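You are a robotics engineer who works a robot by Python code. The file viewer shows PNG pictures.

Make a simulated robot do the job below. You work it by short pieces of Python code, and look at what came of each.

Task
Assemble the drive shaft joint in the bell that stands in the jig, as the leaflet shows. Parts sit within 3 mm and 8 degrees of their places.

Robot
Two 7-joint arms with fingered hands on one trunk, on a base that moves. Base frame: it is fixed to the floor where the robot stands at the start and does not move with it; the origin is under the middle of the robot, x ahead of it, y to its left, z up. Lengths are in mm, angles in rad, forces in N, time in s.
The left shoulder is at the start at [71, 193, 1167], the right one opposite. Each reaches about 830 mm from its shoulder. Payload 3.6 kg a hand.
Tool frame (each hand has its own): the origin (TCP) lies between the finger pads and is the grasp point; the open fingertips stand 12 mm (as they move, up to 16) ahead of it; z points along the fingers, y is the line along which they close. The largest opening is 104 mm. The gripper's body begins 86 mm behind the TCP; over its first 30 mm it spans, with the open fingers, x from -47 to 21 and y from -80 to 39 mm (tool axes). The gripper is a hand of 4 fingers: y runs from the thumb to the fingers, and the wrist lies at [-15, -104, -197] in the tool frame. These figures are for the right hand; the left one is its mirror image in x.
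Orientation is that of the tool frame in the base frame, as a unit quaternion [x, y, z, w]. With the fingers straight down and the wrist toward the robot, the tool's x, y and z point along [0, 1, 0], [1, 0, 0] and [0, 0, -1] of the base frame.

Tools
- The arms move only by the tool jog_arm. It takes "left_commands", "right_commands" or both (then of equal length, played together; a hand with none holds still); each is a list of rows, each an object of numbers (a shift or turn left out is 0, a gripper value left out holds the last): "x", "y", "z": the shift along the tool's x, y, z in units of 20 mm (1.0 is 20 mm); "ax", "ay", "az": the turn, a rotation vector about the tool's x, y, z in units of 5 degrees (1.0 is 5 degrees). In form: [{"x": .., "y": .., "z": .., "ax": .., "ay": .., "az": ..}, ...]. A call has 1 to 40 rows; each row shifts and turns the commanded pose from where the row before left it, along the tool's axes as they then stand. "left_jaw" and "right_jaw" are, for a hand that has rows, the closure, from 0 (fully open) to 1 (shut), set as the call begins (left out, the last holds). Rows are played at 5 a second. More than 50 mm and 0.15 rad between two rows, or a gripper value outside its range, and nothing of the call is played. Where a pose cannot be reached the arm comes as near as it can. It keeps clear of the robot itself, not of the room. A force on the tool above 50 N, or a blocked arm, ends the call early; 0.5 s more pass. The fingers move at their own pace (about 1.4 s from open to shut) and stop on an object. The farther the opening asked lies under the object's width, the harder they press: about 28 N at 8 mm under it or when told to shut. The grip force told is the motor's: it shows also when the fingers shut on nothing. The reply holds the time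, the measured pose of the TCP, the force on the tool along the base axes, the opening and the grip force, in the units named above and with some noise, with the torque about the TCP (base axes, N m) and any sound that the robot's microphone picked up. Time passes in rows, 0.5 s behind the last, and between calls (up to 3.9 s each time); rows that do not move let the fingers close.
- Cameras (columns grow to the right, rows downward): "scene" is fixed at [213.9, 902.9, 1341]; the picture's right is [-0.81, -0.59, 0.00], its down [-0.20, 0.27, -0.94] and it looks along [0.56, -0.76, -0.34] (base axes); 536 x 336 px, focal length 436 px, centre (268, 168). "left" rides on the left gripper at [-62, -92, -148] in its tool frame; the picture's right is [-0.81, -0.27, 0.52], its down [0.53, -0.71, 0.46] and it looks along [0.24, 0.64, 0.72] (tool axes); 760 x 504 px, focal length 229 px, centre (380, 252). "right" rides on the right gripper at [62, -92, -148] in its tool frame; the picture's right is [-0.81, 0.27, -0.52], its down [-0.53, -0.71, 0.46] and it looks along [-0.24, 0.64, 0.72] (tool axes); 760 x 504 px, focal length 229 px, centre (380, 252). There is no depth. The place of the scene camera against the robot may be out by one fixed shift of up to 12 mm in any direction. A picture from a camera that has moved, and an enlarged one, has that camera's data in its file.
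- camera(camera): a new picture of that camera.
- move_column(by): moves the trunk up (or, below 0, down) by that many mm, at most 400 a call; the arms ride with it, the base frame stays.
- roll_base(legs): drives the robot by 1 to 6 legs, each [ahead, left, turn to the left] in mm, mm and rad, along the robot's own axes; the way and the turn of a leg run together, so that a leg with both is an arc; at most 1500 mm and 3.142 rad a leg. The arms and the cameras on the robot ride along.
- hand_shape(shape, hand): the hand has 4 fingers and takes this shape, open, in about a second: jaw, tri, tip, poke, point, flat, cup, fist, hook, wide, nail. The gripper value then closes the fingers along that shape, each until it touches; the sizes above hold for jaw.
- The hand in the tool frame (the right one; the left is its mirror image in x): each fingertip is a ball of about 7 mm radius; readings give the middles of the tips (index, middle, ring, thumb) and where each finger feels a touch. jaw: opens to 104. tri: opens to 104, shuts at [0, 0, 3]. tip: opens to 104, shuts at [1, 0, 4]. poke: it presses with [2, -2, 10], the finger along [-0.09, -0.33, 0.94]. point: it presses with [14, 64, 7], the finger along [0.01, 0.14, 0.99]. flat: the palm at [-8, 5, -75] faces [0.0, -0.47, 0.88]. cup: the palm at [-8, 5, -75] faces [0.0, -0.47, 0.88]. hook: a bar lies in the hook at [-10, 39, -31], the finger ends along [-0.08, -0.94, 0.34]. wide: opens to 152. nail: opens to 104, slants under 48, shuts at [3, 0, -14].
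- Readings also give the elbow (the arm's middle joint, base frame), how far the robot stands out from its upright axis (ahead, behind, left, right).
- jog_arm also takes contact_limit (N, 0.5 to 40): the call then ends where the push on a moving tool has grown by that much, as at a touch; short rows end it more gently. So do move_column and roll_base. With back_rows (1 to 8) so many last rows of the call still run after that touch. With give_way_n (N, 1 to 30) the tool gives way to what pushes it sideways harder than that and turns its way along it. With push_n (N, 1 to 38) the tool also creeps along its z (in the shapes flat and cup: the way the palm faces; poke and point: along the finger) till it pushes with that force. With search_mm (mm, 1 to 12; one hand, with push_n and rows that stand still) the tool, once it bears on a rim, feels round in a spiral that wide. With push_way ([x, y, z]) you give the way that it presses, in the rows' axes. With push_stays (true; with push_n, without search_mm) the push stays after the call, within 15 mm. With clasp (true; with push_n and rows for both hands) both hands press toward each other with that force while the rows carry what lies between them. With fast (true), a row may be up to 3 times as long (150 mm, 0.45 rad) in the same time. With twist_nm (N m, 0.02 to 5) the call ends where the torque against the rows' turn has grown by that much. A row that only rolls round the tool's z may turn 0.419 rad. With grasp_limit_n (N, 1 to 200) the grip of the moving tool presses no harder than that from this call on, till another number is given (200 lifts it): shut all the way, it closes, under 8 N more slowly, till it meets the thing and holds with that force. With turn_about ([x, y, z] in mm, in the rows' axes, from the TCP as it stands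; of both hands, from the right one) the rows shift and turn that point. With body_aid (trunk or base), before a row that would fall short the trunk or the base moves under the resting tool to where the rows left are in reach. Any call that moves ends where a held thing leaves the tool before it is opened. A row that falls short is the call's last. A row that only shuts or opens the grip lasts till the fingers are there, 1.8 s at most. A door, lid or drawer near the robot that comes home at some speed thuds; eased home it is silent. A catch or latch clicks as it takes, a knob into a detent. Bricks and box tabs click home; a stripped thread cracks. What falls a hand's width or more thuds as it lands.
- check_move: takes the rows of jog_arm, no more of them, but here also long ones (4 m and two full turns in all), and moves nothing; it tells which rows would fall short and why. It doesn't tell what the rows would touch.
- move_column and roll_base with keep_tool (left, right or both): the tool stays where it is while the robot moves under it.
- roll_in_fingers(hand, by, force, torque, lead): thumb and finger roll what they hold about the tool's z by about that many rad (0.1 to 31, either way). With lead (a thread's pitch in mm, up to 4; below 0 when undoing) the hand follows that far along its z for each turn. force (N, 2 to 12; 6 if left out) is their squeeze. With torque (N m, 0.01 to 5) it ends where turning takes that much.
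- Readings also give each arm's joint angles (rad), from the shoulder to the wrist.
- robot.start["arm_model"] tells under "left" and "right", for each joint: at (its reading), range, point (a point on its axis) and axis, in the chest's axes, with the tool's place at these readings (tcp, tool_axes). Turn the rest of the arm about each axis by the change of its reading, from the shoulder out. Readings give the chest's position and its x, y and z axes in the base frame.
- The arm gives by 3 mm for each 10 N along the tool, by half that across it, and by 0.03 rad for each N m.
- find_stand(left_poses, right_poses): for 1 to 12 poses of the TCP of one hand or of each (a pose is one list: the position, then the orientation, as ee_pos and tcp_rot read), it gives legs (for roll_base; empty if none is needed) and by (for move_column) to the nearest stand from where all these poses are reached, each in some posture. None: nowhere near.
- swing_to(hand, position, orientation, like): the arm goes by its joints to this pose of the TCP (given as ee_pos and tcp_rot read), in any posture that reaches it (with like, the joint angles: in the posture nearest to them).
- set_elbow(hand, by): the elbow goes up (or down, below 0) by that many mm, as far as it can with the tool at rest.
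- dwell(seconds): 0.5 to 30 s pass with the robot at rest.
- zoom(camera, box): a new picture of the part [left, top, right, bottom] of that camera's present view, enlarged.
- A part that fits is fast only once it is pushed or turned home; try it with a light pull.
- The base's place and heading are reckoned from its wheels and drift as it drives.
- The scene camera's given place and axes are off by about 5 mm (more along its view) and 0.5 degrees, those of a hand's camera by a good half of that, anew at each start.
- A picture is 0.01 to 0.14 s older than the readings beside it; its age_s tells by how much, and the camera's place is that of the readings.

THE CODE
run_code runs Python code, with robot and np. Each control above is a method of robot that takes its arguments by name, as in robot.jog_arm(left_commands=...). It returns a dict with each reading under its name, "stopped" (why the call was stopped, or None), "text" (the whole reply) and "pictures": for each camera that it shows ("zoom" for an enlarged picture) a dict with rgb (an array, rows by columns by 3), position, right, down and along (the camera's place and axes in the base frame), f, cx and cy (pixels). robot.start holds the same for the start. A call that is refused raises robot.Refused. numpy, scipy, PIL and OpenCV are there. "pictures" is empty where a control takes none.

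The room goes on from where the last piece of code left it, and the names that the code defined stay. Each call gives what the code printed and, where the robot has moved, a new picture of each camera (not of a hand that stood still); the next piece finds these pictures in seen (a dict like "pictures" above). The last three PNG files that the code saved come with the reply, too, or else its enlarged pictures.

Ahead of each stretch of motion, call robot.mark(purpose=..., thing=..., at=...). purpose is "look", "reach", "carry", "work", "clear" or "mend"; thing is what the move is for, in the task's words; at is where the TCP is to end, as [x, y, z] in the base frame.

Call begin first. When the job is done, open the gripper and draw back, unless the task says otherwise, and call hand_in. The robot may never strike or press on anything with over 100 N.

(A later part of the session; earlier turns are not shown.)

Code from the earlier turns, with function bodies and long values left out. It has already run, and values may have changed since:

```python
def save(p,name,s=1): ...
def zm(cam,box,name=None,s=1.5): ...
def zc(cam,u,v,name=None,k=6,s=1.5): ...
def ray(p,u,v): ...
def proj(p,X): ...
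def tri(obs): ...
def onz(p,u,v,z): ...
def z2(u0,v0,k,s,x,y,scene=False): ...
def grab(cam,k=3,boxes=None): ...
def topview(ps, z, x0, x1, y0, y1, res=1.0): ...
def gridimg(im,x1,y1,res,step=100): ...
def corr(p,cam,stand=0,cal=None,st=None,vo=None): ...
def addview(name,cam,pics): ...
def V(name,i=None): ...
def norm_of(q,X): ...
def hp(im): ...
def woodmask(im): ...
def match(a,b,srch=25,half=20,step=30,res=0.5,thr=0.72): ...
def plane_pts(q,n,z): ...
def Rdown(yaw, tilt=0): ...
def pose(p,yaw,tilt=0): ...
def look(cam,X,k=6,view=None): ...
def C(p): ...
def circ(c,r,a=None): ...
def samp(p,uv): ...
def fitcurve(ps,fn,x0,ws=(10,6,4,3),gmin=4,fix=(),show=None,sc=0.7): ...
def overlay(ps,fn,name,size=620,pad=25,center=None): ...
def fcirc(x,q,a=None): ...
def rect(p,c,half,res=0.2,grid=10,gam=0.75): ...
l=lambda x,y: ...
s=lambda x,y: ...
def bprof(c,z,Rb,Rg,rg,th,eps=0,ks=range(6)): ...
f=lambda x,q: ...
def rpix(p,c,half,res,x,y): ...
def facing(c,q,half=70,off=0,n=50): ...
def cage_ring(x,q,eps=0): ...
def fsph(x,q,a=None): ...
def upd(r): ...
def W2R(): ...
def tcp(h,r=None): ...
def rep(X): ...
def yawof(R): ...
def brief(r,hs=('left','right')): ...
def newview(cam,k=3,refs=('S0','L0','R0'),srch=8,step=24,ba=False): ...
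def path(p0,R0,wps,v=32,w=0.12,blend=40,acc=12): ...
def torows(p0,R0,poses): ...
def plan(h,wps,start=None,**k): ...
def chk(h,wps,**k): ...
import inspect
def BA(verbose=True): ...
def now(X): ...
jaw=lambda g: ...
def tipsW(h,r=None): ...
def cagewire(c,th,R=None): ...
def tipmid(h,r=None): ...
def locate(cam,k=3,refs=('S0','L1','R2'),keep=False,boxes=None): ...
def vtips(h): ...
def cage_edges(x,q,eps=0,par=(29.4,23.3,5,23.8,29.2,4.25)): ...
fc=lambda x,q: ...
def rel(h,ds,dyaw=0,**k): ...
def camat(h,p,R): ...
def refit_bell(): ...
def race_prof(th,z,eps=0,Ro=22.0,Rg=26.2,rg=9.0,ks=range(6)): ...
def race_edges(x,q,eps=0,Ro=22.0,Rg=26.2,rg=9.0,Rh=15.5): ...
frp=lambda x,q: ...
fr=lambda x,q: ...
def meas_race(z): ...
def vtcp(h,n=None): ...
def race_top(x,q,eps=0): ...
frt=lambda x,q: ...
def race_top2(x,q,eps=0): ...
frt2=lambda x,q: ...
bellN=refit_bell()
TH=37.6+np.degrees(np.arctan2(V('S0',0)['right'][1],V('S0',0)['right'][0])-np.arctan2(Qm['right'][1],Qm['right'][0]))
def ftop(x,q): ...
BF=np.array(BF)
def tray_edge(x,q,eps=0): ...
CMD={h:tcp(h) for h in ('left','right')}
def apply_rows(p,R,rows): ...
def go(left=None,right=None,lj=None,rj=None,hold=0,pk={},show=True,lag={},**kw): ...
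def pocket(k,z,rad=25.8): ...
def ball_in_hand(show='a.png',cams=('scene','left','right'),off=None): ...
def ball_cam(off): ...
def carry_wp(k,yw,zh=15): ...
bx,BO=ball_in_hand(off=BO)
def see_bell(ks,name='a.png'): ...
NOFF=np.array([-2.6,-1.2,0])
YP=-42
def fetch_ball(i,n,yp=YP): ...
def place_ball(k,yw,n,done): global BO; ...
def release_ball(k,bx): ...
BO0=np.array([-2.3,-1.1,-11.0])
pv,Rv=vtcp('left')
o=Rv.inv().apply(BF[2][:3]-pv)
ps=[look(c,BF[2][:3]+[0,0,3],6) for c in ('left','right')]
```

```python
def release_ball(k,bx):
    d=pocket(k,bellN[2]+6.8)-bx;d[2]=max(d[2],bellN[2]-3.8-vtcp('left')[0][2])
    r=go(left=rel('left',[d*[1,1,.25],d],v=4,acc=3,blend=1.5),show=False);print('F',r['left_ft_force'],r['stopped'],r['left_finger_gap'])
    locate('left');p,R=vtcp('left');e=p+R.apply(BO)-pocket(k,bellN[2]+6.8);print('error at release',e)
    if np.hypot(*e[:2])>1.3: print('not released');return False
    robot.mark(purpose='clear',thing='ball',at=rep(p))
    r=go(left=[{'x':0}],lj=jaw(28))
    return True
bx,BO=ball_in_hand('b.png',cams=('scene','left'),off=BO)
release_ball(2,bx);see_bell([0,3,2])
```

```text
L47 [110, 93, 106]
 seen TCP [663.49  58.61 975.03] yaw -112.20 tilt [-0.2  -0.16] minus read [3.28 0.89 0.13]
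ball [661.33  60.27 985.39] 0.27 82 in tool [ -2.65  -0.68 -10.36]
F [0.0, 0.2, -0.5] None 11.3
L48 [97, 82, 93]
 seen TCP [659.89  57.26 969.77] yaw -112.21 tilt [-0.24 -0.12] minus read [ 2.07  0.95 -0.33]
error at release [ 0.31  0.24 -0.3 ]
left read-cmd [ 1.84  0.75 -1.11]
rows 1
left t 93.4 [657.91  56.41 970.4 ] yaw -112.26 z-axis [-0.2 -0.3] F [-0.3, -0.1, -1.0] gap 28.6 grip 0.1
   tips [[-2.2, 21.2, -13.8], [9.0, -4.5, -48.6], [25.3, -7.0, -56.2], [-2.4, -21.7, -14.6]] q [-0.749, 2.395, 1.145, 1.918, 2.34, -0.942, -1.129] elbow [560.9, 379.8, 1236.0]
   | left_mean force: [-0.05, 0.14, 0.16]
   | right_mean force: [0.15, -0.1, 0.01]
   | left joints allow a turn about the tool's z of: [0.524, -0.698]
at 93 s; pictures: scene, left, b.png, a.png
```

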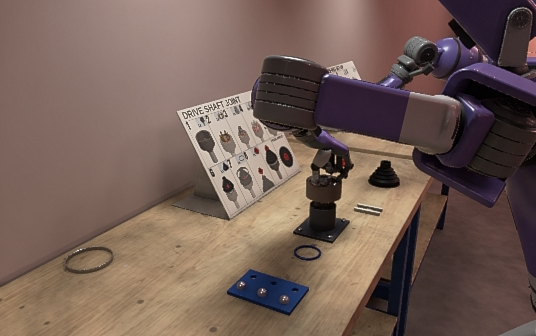

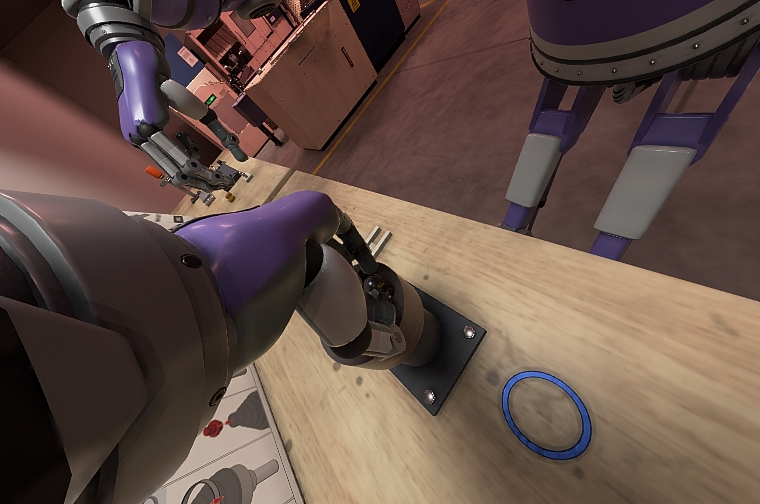

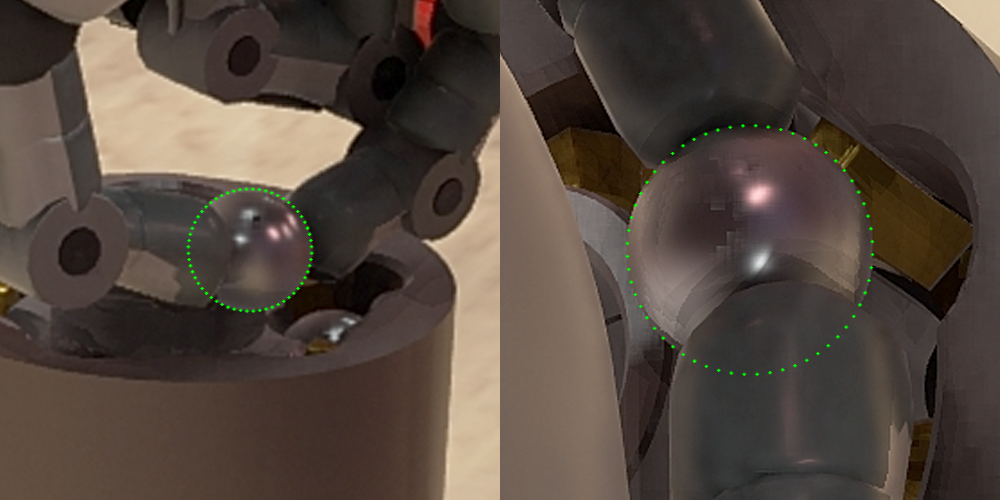

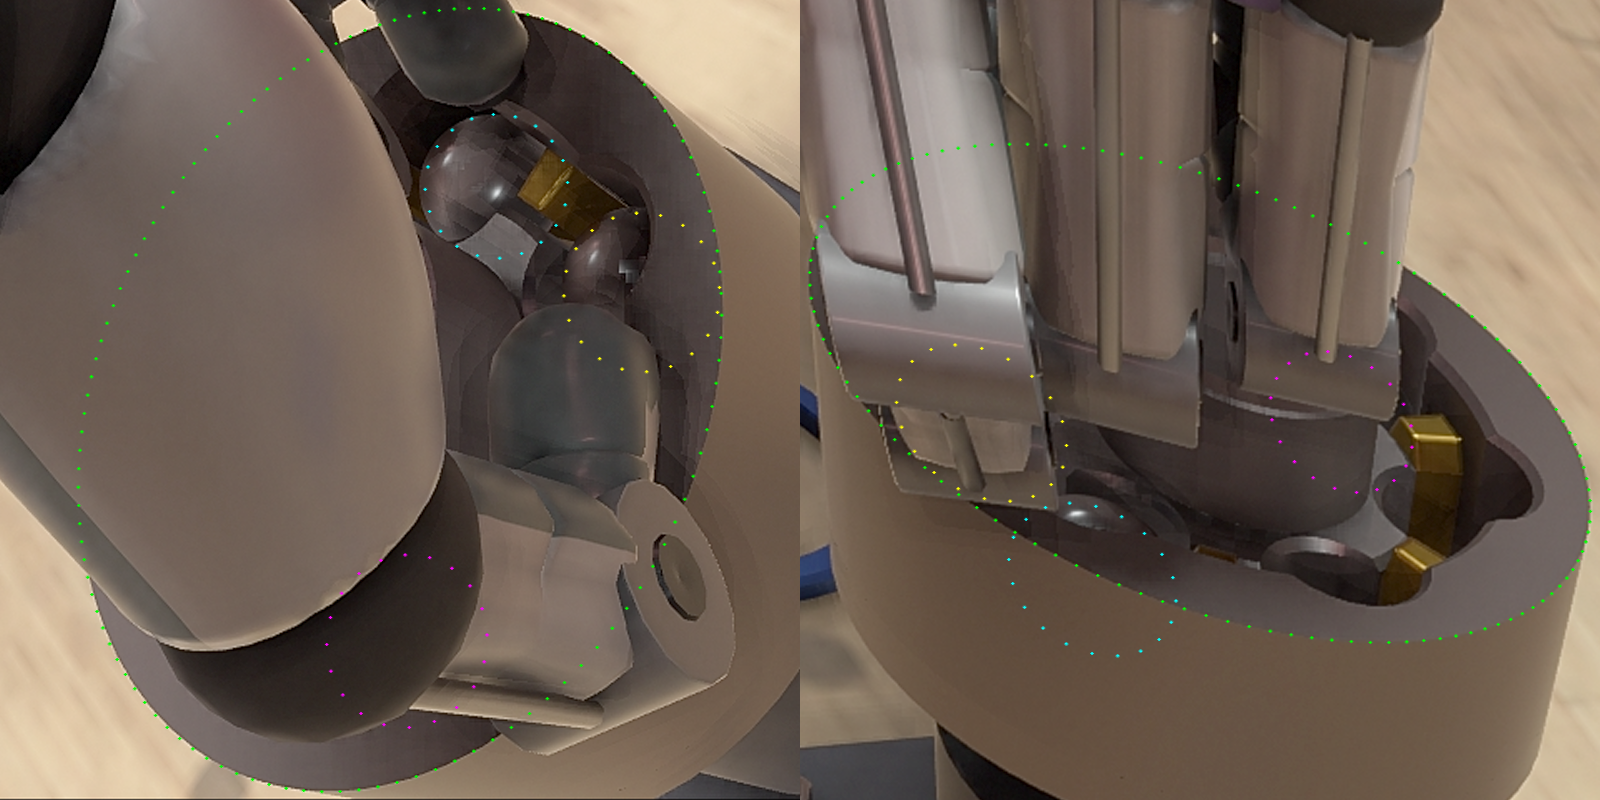

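```python
def fetch_ball(i,n,yp=YP,bias=(0,0,0)):
    R1=Rdown(yp);T=BF[i][:3]-R1.apply(NOFF);T[2]=856.5;T=T-np.array(bias)
    p,R=CMD['left'];u=T[:2]-p[:2];u/=np.linalg.norm(u);y0=yawof(R)
    wp=[(p+[0,0,40],R),(np.r_[p[:2]+u*100,p[2]+32],Rdown(y0+.3*(yp-y0))),(T+[0,0,62],R1),(T,R1)];pk=dict(v=30,acc=8,blend=28)
    t=robot.check_move(left_commands=plan('left',wp,start=CMD['left'],**pk))['text']
    if not t.startswith('every row'): print(t);return False
    robot.mark(purpose='reach',thing='ball %d'%n,at=rep(T-[0,0,5]))
    r=go(left=wp,pk=pk,show=False)
    if r['stopped']: print(r['text']);return False
    locate('left');pv,Rv=vtcp('left');d=BF[i][:3]-Rv.apply(NOFF)-pv;d[2]=0;print('correct',d,'z',pv[2])
    if np.linalg.norm(d)>5 or abs(pv[2]-856)>4: return False
    r=go(left=rel('left',[d+[0,0,-1.5],d+[0,0,849.3-pv[2]]],v=2.5,acc=2.5,blend=.5),contact_limit=2.5,show=False);print(r['stopped'],r['left_ft_force'])
    locate('left');pv,Rv=vtcp('left');o=Rv.inv().apply(BF[i][:3]-pv);print('ball in tool',o)
    rows=[{'x':0}]*3
    if abs(o[0]-NOFF[0])>0.8: rows=[{'x':float(o[0]-NOFF[0])/20}]+[{'x':0}]*8;print('x fix',o[0]-NOFF[0])
    r=go(left=rows,lj=1,grasp_limit_n=5,push_n=3)
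    locate('left');pv,Rv=vtcp('left');o=Rv.inv().apply(BF[i][:3]-pv);print('ball in tool',o)
    ps=[look(c,BF[i][:3]+[0,0,3],6) for c in ('left','right')]
    overlay(ps,lambda q:[fsph(BF[i],q)[0]],'a.png',600,110)
    return True
def place_ball(k,yw,n,done,bias=(0,0,0),cams=('scene','left','right')):
    global BO
    BO=BO0.copy();wp=carry_wp(k,yw,17);pk=dict(v=24,acc=5,blend=35)
    wp=wp[:2]+[(w_[0]-np.array(bias),w_[1]) for w_ in wp[2:]]
    t=robot.check_move(left_commands=plan('left',wp,start=CMD['left'],**pk))['text']
    if not t.startswith('every row'): print(t);return False
    robot.mark(purpose='carry',thing='ball %d'%n,at=rep(wp[-1][0]-[0,0,10]))
    r=go(left=wp,pk=pk,hold=1)
    if r['stopped'] or r['left_finger_gap']<7: return False
    locate('right');bx,BO=ball_in_hand('b.png',cams=cams,off=BO);d=pocket(k,bellN[2]+6.8)-bx;print('to pocket',d)
    if np.linalg.norm(BO-BO0)>2 or np.hypot(*d[:2])>5: return False
    ok=release_ball(k,bx);see_bell(done+[k]);return ok
fetch_ball(5,4,bias=(0.5,1,0))
```

```text
L49 [211, 224, 166]
 seen TCP [589.97 353.55 855.02] yaw -41.87 tilt [-0.13 -0.05] minus read [1.56 1.18 0.12]
correct [-0.27 -0.39  0.  ] z 855.0196906425994
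None [-0.4, 0.2, 2.4]
L50 [204, 215, 165]
 seen TCP [590.11 353.23 850.86] yaw -41.87 tilt [-0.03 -0.05] minus read [-0.3  -0.05 -0.34]
ball in tool [ -2.94  -1.45 -11.1 ]
left read-cmd [1.64 1.   1.02]
rows 3
left t 99.7 [590.81 353.18 851.6 ] yaw -41.73 z-axis [ 0.  -0.1] F [1.6, -0.7, 2.4] gap 15.7 grip 4.9
   tips [[-3.1, 10.2, -13.1], [9.0, -4.5, -48.6], [24.9, -7.3, -55.7], [-1.3, -21.0, -14.5]] q [-0.559, 1.164, 0.792, 2.161, 1.588, -0.873, -0.593] elbow [242.6, 483.9, 1097.6]
   | left_mean force: [0.5, -0.55, 3.63]
   | left_touch: [[-5.3, 9.9, -8.8], -, -, -]
   | right_mean force: [0.31, -0.22, 0.02]
   | left joints allow a turn about the tool's z of: [3.142, -1.222]
L51 [205, 215, 166]
 seen TCP [590.46 353.24 851.02] yaw -41.85 tilt [-0.04 -0.09] minus read [-0.35  0.07 -0.58]
ball in tool [ -3.19  -1.69 -10.94]
at 100 s; pictures: scene, left, a.png
```

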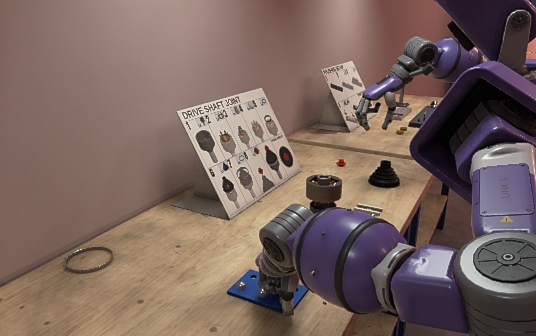

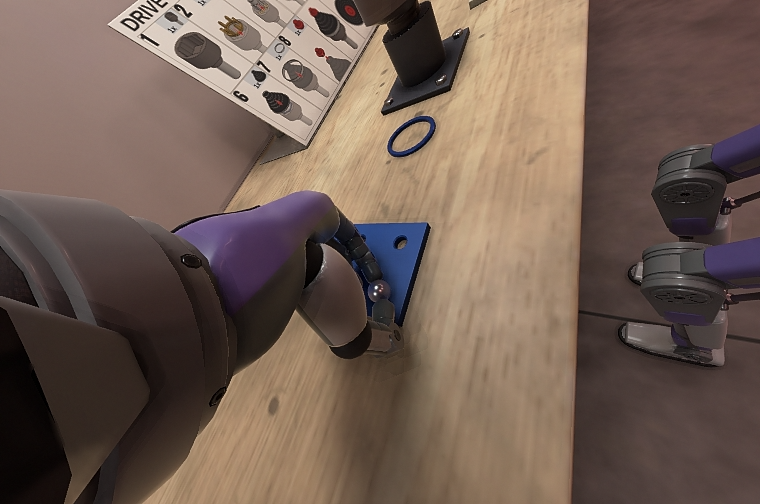

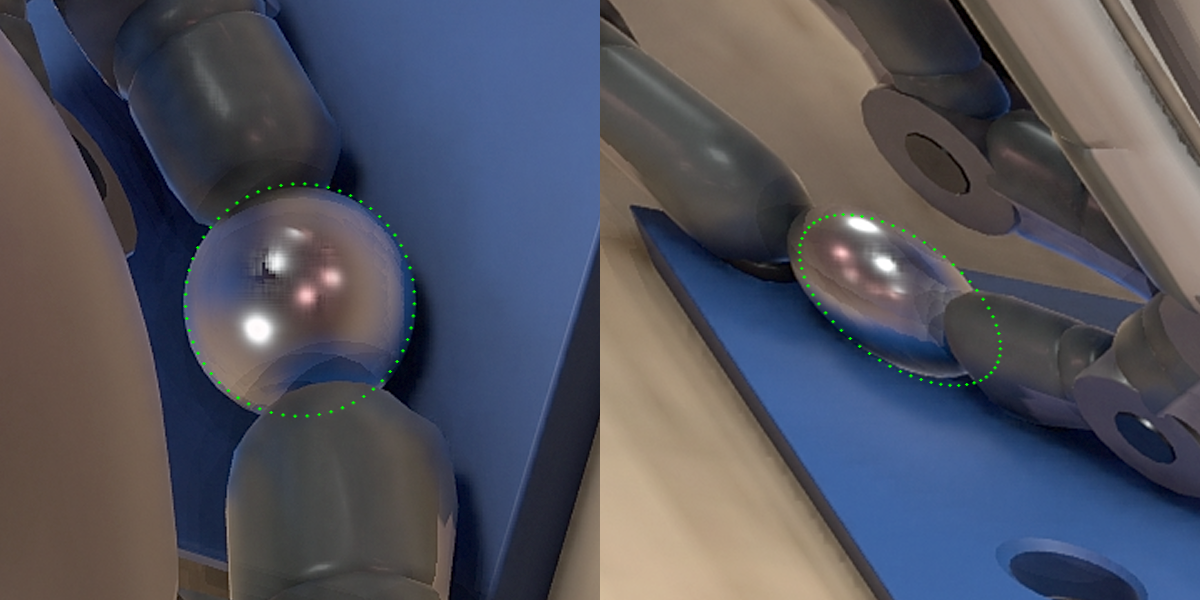

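```python
r=go(left=[{'x':0}]*3,lj=1,grasp_limit_n=5,push_n=3)
locate('left');pv,Rv=vtcp('left');o=Rv.inv().apply(BF[5][:3]-pv);print('ball in tool',o)
ps=[look(c,BF[5][:3]+[0,0,3],6) for c in ('left','right')]
overlay(ps,lambda q:[fsph(BF[5],q)[0]],'a.png',600,110)
```

```text
left read-cmd [-0.6  0.4 -0.6]
rows 3
left t 100.8 [590.21 353.57 851.  ] yaw -41.83 z-axis [-0.1 -0.2] F [-0.1, 1.1, 3.1] gap 13.1 grip 5.0
   tips [[-3.5, 9.2, -13.3], [9.3, -3.6, -56.4], [25.9, -6.6, -63.1], [-2.7, -17.4, -14.2]] q [-0.559, 1.164, 0.791, 2.159, 1.588, -0.873, -0.595] elbow [242.6, 483.9, 1097.6]
   | left_mean force: [0.24, 0.13, 2.84]
   | left_touch: [[-4.5, 7.1, -11.7], -, -, [-2.6, -12.3, -15.1]]
   | right_mean force: [0.03, 0.34, 0.1]
   | left joints allow a turn about the tool's z of: [3.142, -1.222]
L52 [207, 214, 167]
 seen TCP [589.86 353.58 850.64] yaw -41.90 tilt [-0.07 -0.1 ] minus read [-0.35  0.01 -0.36]
ball in tool [ -3.05  -1.02 -11.32]
at 101 s; pictures: scene, a.png
```

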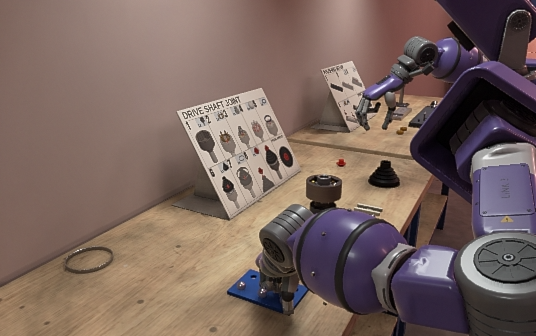

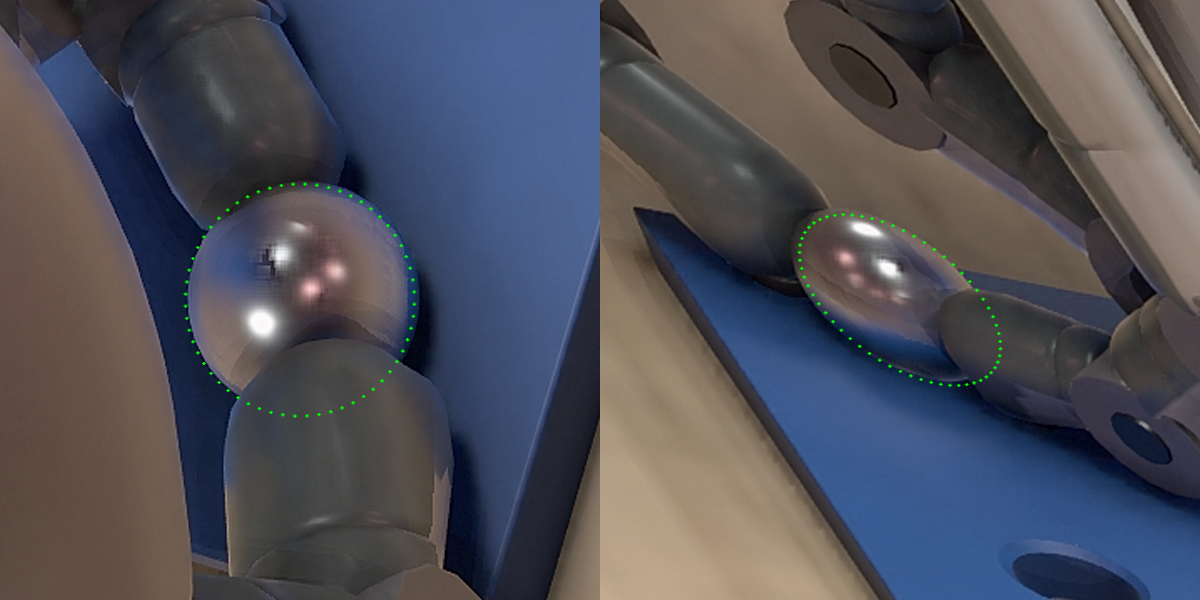

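```python
BO0=np.array([-2.8,-1.1,-11.2])
place_ball(5,TH-150,4,[0,3,2],bias=(2,1,-1),cams=('scene','left'))
```

```text
left read-cmd [-1.53 -2.16 -1.13]
rows 24
left t 105.9 [703.66  33.5  979.3 ] yaw -112.73 z-axis [ 0.2 -0.2] F [-0.5, 0.2, -0.5] gap 11.6 grip 5.1
   tips [[-3.9, 10.2, -13.5], [9.3, -3.2, -56.8], [25.5, -5.2, -63.6], [-2.1, -18.4, -15.0]] q [-0.812, 2.519, 1.237, 1.698, 2.361, -1.042, -1.168] elbow [588.0, 352.2, 1224.6]
   | left_touch: [[-3.3, 4.9, -12.9], -, -, [-1.7, -12.0, -13.2]]
   | left joints allow a turn about the tool's z of: [0.175, -0.873]
R53 [337, 216, 311]
 seen TCP [ 674.26 -225.5  1051.65] yaw 34.95 tilt [ 0.2  -0.03] minus read [-2.02 -1.25 -0.85]
L54 [112, 66, 104]
 seen TCP [706.06  34.45 978.13] yaw -112.76 tilt [0.22 0.03] minus read [ 2.4   0.95 -1.17]
ball [703.72  37.16 988.61] 0.24 81 in tool [ -3.17  -1.62 -10.49]
to pocket [ 1.31  1.6  -8.18]
F [-0.2, 0.5, -0.1] None 11.6
L55 [104, 66, 95]
 seen TCP [708.04  35.96 970.14] yaw -112.72 tilt [0.21 0.02] minus read [ 2.69  0.45 -0.46]
error at release [ 0.68 -0.1   0.19]
left read-cmd [-0.56 -0.93 -0.83]
rows 1
left t 108.6 [705.36  35.51 970.8 ] yaw -112.73 z-axis [ 0.2 -0.2] F [-0.1, 0.0, 0.2] gap 28.4 grip 0.0
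   tips [[-2.1, 20.5, -13.9], [8.8, -3.2, -47.0], [24.7, -7.5, -56.0], [-1.6, -22.2, -14.8]] q [-0.827, 2.52, 1.232, 1.689, 2.356, -1.035, -1.182] elbow [589.9, 348.4, 1223.6]
   | left_mean force: [0.0, 0.11, 0.02]
   | right_mean force: [-0.16, 0.01, -0.13]
   | left joints allow a turn about the tool's z of: [0.175, -0.873]
at 109 s; pictures: scene, left, b.png, a.png
```

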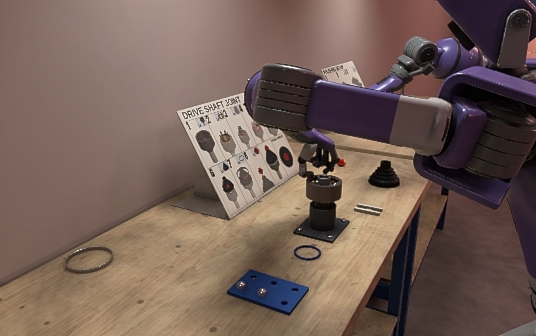

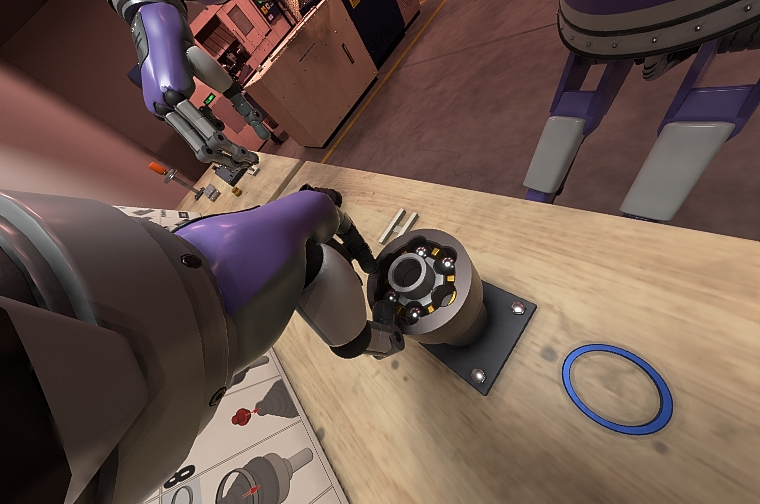

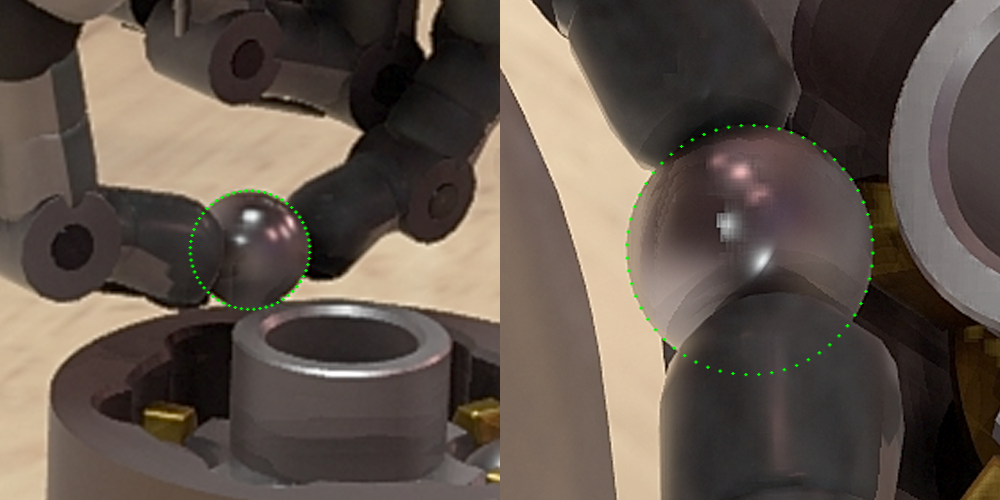

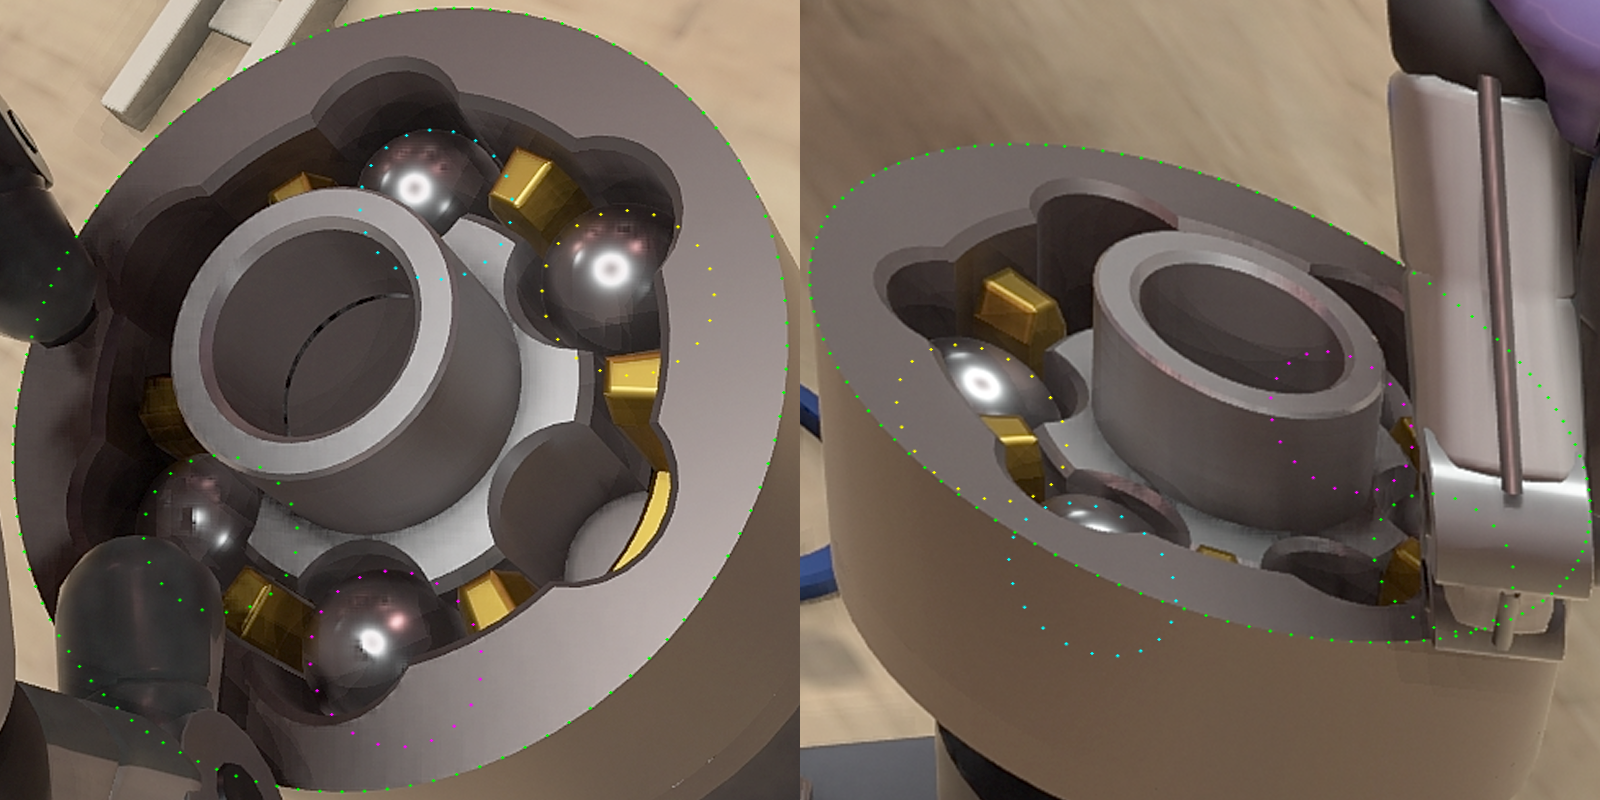

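```python
ps=[look(c,bellN+[0,0,0],k) for c,k in (('left',4.5),('right',5),('scene',6))]
x,e,n=fitcurve(ps,frt,[*(bellN+[0.3,0,-30]),36],ws=(8,5,3),gmin=5);print('race',x,x[:3]-bellN,e,n)
import types
src=inspect.getsource(fetch_ball) if False else None
def fetch_ball(i,n,yp=YP,bias=(0,0,0)):
    R1=Rdown(yp);T=BF[i][:3]-R1.apply(NOFF);T[2]=856.5;T=T-np.array(bias)
    p,R=CMD['left'];u=T[:2]-p[:2];u/=np.linalg.norm(u);y0=yawof(R)
    wp=[(p+[0,0,40],R),(np.r_[p[:2]+u*100,p[2]+32],Rdown(y0+.3*(yp-y0))),(T+[0,0,62],R1),(T,R1)];pk=dict(v=30,acc=8,blend=28)
    t=robot.check_move(left_commands=plan('left',wp,start=CMD['left'],**pk))['text']
    if not t.startswith('every row'): print(t);return False
    robot.mark(purpose='reach',thing='ball %d'%n,at=rep(T-[0,0,5]))
    r=go(left=wp,pk=pk,show=False)
    if r['stopped']: print(r['text']);return False
    locate('left');pv,Rv=vtcp('left');d=BF[i][:3]-Rv.apply(NOFF)-pv;d[2]=0;print('correct',d,'z',pv[2])
    if np.linalg.norm(d)>5 or abs(pv[2]-856)>4: return False
    r=go(left=rel('left',[d+[0,0,-1.5],d+[0,0,849.3-pv[2]]],v=2.5,acc=2.5,blend=.5),contact_limit=2.5,show=False);print(r['stopped'],r['left_ft_force'])
    locate('left');pv,Rv=vtcp('left');o=Rv.inv().apply(BF[i][:3]-pv);print('ball in tool',o)
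    rows=[{'x':0}]*7
    if abs(o[0]-NOFF[0])>0.8: rows=[{'x':float(o[0]-NOFF[0])/20}]+[{'x':0}]*11;print('x fix',o[0]-NOFF[0])
    r=go(left=rows,lj=1,grasp_limit_n=5,push_n=3)
    locate('left');pv,Rv=vtcp('left');o=Rv.inv().apply(BF[i][:3]-pv);print('ball in tool',o)
    ps=[look(c,BF[i][:3]+[0,0,3],6) for c in ('left','right')]
    overlay(ps,lambda q:[fsph(BF[i],q)[0]],'a.png',600,110)
    return True
NOFF=np.array([-2.5,-1.0,0])
fetch_ball(4,5,yp=-35,bias=(1,1,0))
```

```text
race [681.88  48.64 943.73  35.2 ] [  0.65  -0.08 -29.9 ] 0.49 402
L56 [234, 240, 187]
 seen TCP [633.77 358.7  856.03] yaw -35.12 tilt [-0.01  0.11] minus read [0.77 0.34 0.53]
correct [0.25 0.45 0.  ] z 856.0276945088182
stopped in row 4 (left hand): the force on the tool changed by as much as was asked; the commanded pose now lies on the row's line, as far along as the tool got [0.0, 0.3, 0.6]
L57 [218, 224, 172]
 seen TCP [633.06 359.4  850.88] yaw -35.13 tilt [-0.03  0.1 ] minus read [ 1.06 -0.26  0.78]
ball in tool [ -2.14  -0.09 -11.05]
left read-cmd [-0.2  0.1 -0.2]
rows 7
left t 117.0 [631.8  359.76 849.9 ] yaw -35.11 z-axis [-0.1  0.1] F [-1.9, 0.8, 2.7] gap 12.5 grip 5.6
   tips [[-3.4, 11.8, -14.0], [8.8, -3.1, -57.5], [26.0, -4.5, -64.0], [-2.5, -15.4, -14.2]] q [-0.616, 1.337, 0.796, 2.084, 1.55, -0.723, -0.389] elbow [288.0, 498.6, 1123.2]
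   | left_mean force: [-1.2, 0.51, 3.53]
   | left_touch: [[-3.3, 9.4, -12.1], -, -, [-2.1, -10.1, -14.4]]
   | right_mean force: [-0.16, 0.09, 0.03]
   | left joints allow a turn about the tool's z of: [3.142, -2.618]
L58 [222, 227, 174]
 seen TCP [632.92 359.44 850.69] yaw -35.12 tilt [-0.01  0.05] minus read [ 1.12 -0.31  0.79]
ball in tool [ -2.1    0.06 -11.23]
at 117 s; pictures: scene, left, a.png
```

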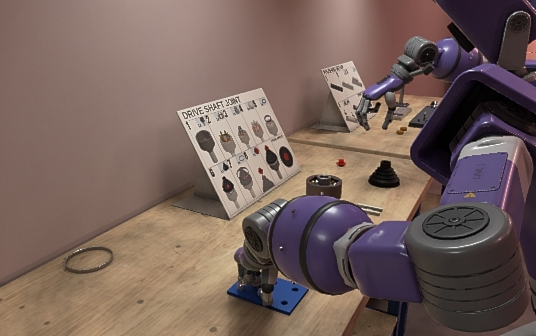

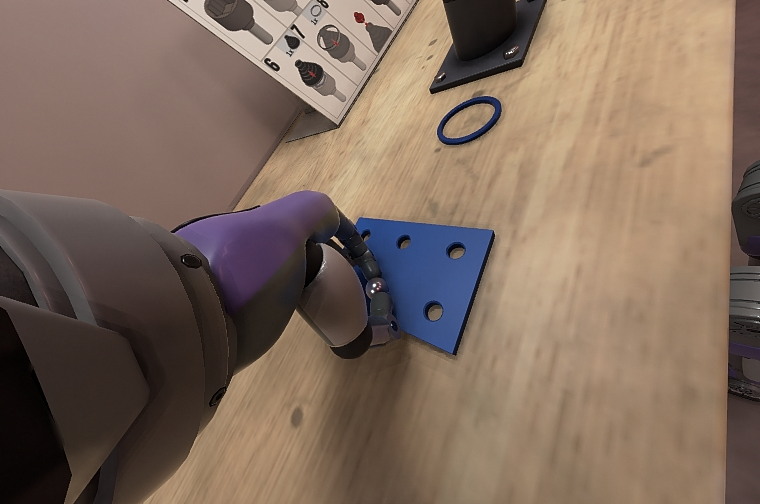

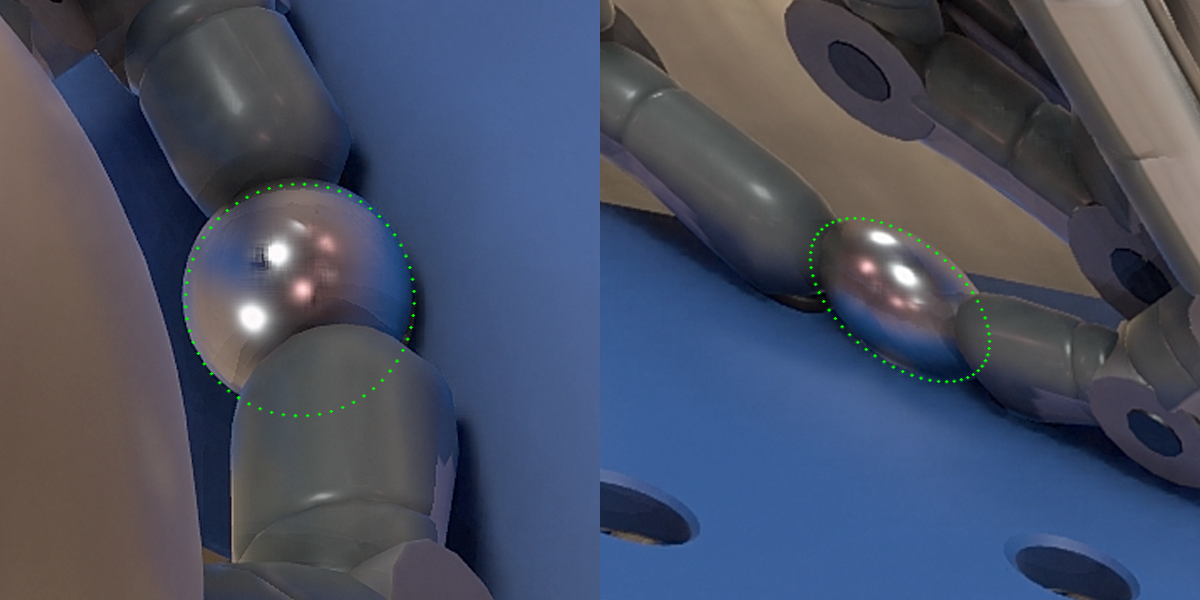

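```python
BO0=np.array([-2.2,-0.2,-11.0])
place_ball(1,TH-33,5,[0,3,2,5],bias=(1,0,-1))
```

```text
left read-cmd [ 1.39 -0.87 -0.43]
rows 22
left t 121.7 [678.37  75.65 980.2 ] yaw 4.17 z-axis [0.2 0. ] F [0.1, 0.0, 0.0] gap 12.1 grip 4.9
   tips [[-3.4, 11.8, -14.0], [8.8, -3.1, -57.5], [26.0, -4.5, -64.0], [-1.5, -16.0, -14.8]] q [-0.599, 2.51, 1.141, 2.393, 1.089, -1.372, 1.911] elbow [567.4, 352.6, 1273.5]
   | left_touch: [[-2.6, 7.1, -13.1], -, -, [-1.5, -10.0, -14.1]]
   | left joints allow a turn about the tool's z of: [2.618, -0.175]
R59 [320, 262, 335]
 seen TCP [ 674.26 -225.47 1051.69] yaw 34.95 tilt [ 0.2  -0.03] minus read [-2.02 -1.32 -0.81]
L60 [108, 192, 155]
 seen TCP [678.3   74.42 980.36] yaw 4.23 tilt [ 0.05 -0.01] minus read [-0.08 -1.23  0.16]
ball [678.8   72.73 991.15] 0.24 132 in tool [ -1.73   0.39 -10.79]
to pocket [ -0.85   1.58 -10.72]
F [-0.3, 0.7, -0.1] None 12.1
L61 [98, 175, 149]
 seen TCP [677.57  75.96 968.54] yaw 4.24 tilt [ 0.02 -0.  ] minus read [-0.21  0.01  0.14]
error at release [ 0.13 -0.04 -1.09]
left read-cmd [-0.21 -1.14 -0.29]
rows 1
left t 124.4 [676.57  76.25 969.3 ] yaw 4.25 z-axis [0.1 0.1] F [-0.5, 0.2, 0.7] gap 28.6 grip 0.0
   tips [[-2.3, 20.5, -13.4], [8.8, -4.5, -47.4], [25.7, -7.1, -56.4], [-1.9, -21.6, -15.0]] q [-0.705, 2.489, 1.187, 2.398, 1.021, -1.424, 1.902] elbow [571.7, 357.6, 1251.6]
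   | left_mean force: [-0.27, -0.06, -0.29]
   | right_mean force: [0.07, -0.33, -0.07]
   | left joints allow a turn about the tool's z of: [2.618, -0.175]
at 124 s; pictures: scene, left, b.png, a.png
```

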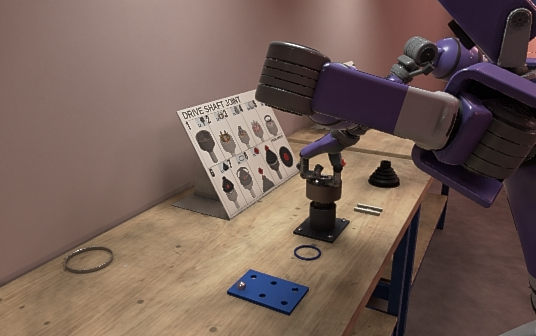

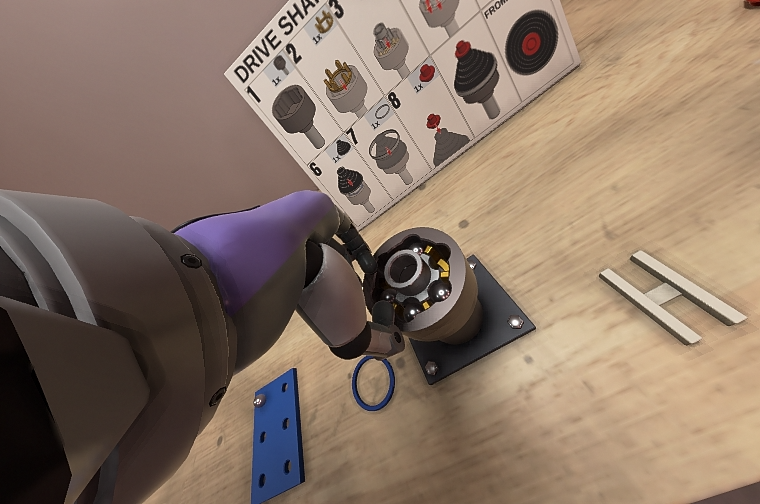

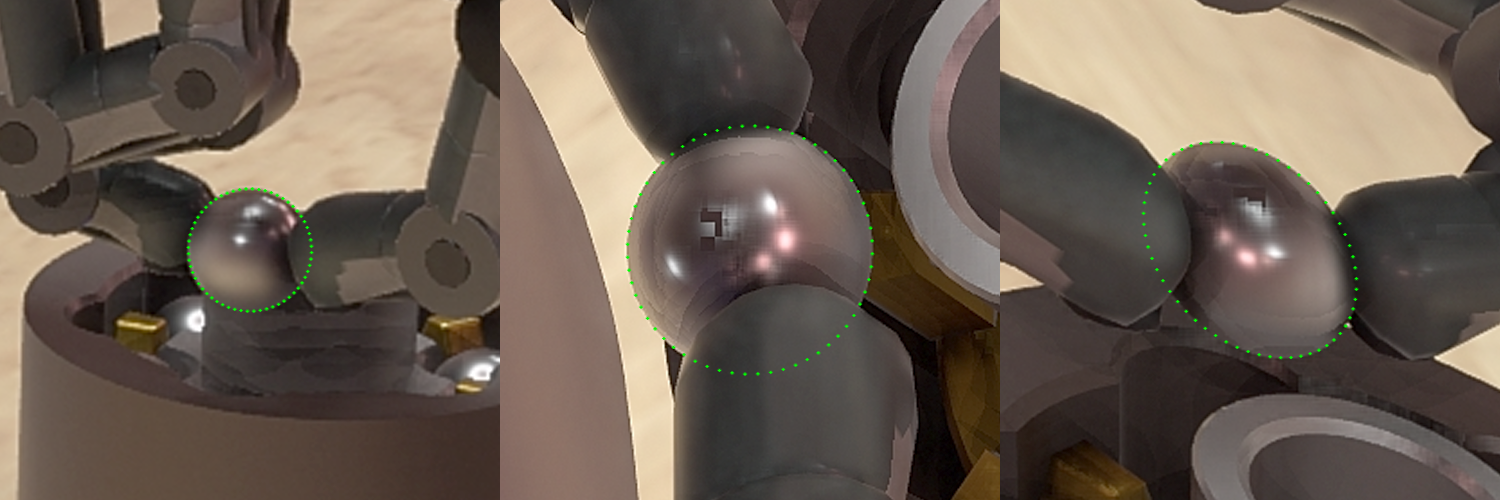

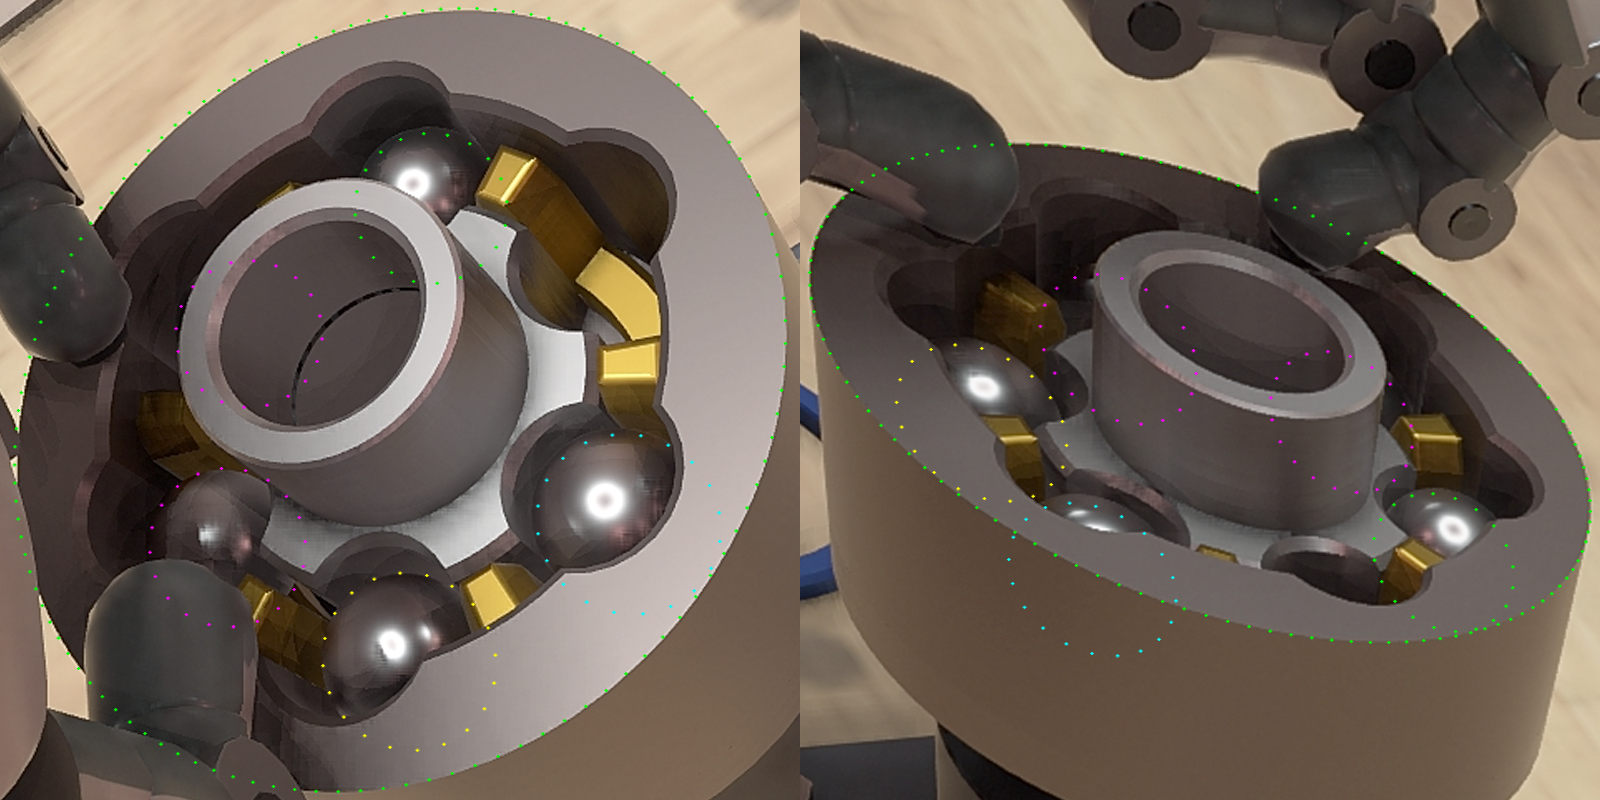

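```python
ok=fetch_ball(3,6,yp=-35,bias=(0.5,0.5,0))
BO=BO0.copy()
for yw in (0,-5,-10,-15):
    print(yw,robot.check_move(left_commands=plan('left',carry_wp(4,yw,6),start=CMD['left'],v=24,acc=5,blend=35))['text'][:170])
```

```text
L62 [208, 199, 164]
 seen TCP [679.11 365.49 857.22] yaw -35.04 tilt [-0.07 -0.07] minus read [1.22 1.34 0.02]
correct [-0.4  -0.62  0.  ] z 857.2157506679032
stopped in row 4 (left hand): the force on the tool changed by as much as was asked; the commanded pose now lies on the row's line, as far along as the tool got [-0.5, 0.1, 1.5]
L63 [206, 197, 164]
 seen TCP [678.83 363.66 850.97] yaw -35.02 tilt [-0.02 -0.1 ] minus read [-0.06  0.4  -0.23]
ball in tool [ -1.6   -1.78 -10.99]
x fix 0.9031520074277279
left read-cmd [ 0.58 -0.04 -1.2 ]
rows 12
left t 133.3 [679.99 363.96 850.  ] yaw -34.96 z-axis [ 0.1 -0.1] F [0.3, 1.9, 2.5] gap 13.1 grip 5.1
   tips [[-3.9, 9.6, -13.5], [7.6, -3.2, -56.6], [25.4, -4.9, -64.0], [-2.2, -17.3, -14.7]] q [-0.663, 1.548, 0.761, 1.922, 1.693, -0.59, -0.428] elbow [347.6, 503.3, 1151.7]
   | left_mean force: [0.29, 0.73, 3.38]
   | left_touch: [[-4.5, 7.5, -11.6], -, -, [-3.7, -12.3, -13.1]]
   | right_mean force: [-0.16, -0.09, -0.06]
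   | left joints allow a turn about the tool's z of: [2.967, -2.793]
L64 [212, 203, 173]
 seen TCP [679.77 365.02 850.5 ] yaw -34.98 tilt [ 0.02 -0.12] minus read [-0.22  1.06  0.5 ]
ball in tool [ -3.25  -1.76 -11.46]
0 every row is in reach
left fingertips at the last pose, as now bent (base frame): [[696.0, 19.0, 982.0], [683.0, 31.0, 1025.0], [681.0, 49.0, 1032.0], [668.0, 21.0, 983.0
-5 every row is in reach
left fingertips at the last pose, as now bent (base frame): [[696.0, 18.0, 982.0], [684.0, 31.0, 1025.0], [683.0, 49.0, 1032.0], [668.0, 23.0, 983.0
-10 every row is in reach
left fingertips at the last pose, as now bent (base frame): [[695.0, 17.0, 982.0], [685.0, 31.0, 1025.0], [686.0, 49.0, 1032.0], [668.0, 24.0, 983.0
-15 every row is in reach
left fingertips at the last pose, as now bent (base frame): [[695.0, 17.0, 981.0], [686.0, 32.0, 1025.0], [689.0, 49.0, 1032.0], [669.0, 26.0, 983.0
at 133 s; pictures: scene, left, a.png
```

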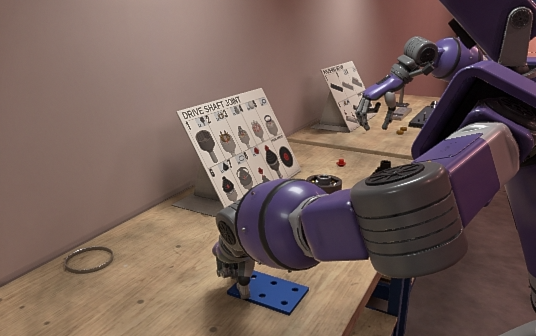

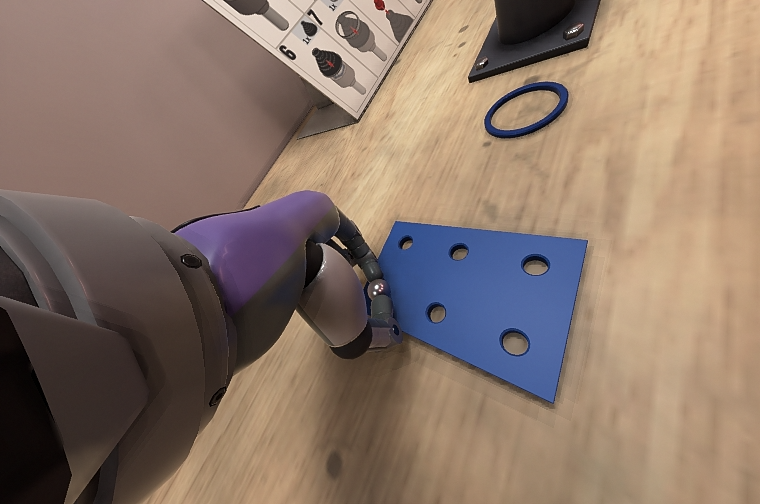

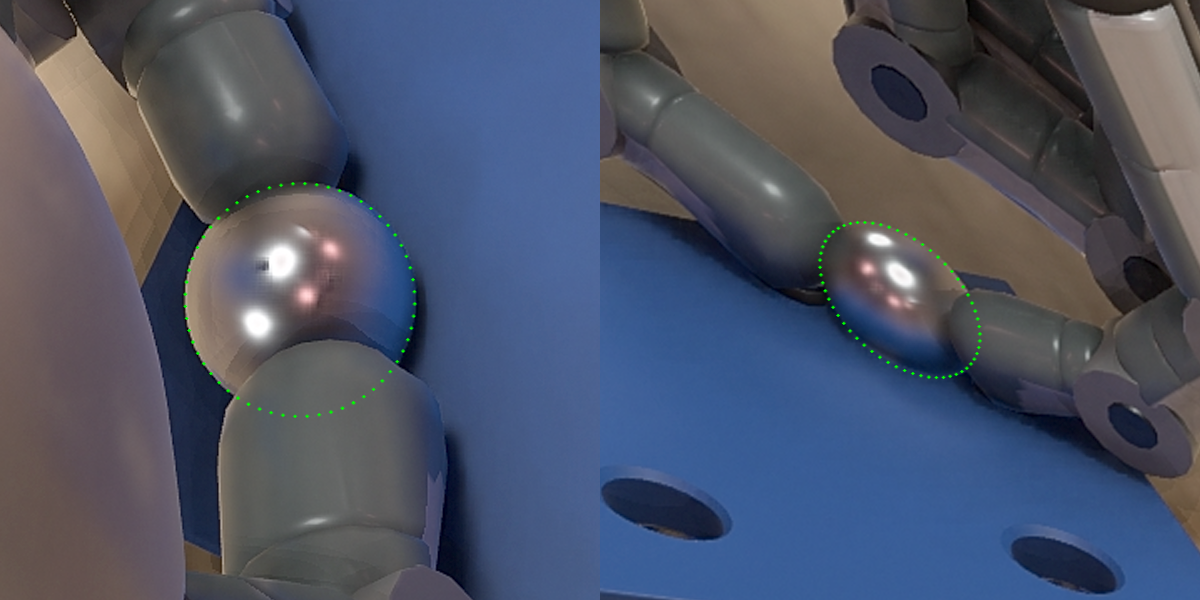

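```python
BO0=np.array([-3.1,-1.6,-11.0])
place_ball(4,-5,6,[0,3,2,5,1],bias=(0.5,-1,0),cams=('left','right'))
```

```text
left read-cmd [ 0.29 -0.51 -0.73]
rows 24
left t 138.3 [686.17  26.57 978.9 ] yaw -4.83 z-axis [-0.1  0.2] F [0.4, -0.1, 0.0] gap 12.0 grip 5.1
   tips [[-3.9, 9.6, -13.5], [7.6, -3.2, -56.6], [25.4, -4.9, -64.0], [-3.3, -17.5, -13.9]] q [-1.019, 2.559, 1.532, 2.304, 0.965, -1.583, 1.642] elbow [601.5, 335.1, 1188.8]
   | left_touch: [[-4.6, 5.3, -12.7], -, -, [-2.9, -11.8, -13.5]]
   | left joints allow a turn about the tool's z of: [2.094, 0.0]
R65 [290, 214, 282]
 seen TCP [ 674.23 -225.52 1051.34] yaw 34.96 tilt [ 0.16 -0.03] minus read [-1.55 -0.46 -1.06]
L66 [195, 220, 179]
 seen TCP [684.84  26.48 978.13] yaw -4.96 tilt [-0.16  0.2 ] minus read [-1.33 -0.09 -0.77]
ball [682.64  22.84 988.47] 0.25 81 in tool [ -3.78  -1.91 -10.35]
to pocket [ 1.88  0.29 -8.04]
F [0.3, -0.3, -0.8] None 11.8
L67 [175, 208, 168]
 seen TCP [686.72  27.17 969.83] yaw -4.98 tilt [-0.15  0.23] minus read [-0.35 -0.9   0.23]
error at release [-0.    0.4  -0.26]
left read-cmd [-0.58  0.55 -1.26]
rows 1
left t 140.9 [687.07  27.97 969.7 ] yaw -4.99 z-axis [-0.1  0.2] F [0.7, 0.0, 0.1] gap 27.9 grip 0.1
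   tips [[-2.3, 21.5, -12.9], [8.5, -4.2, -46.5], [25.1, -7.9, -56.1], [-2.4, -21.8, -15.7]] q [-0.991, 2.559, 1.494, 2.302, 0.962, -1.553, 1.658] elbow [600.8, 336.5, 1189.5]
   | left_mean force: [0.1, -0.14, -0.08]
   | right_mean force: [0.0, -0.17, 0.08]
   | left joints allow a turn about the tool's z of: [2.094, 0.0]
at 141 s; pictures: scene, left, b.png, a.png
```

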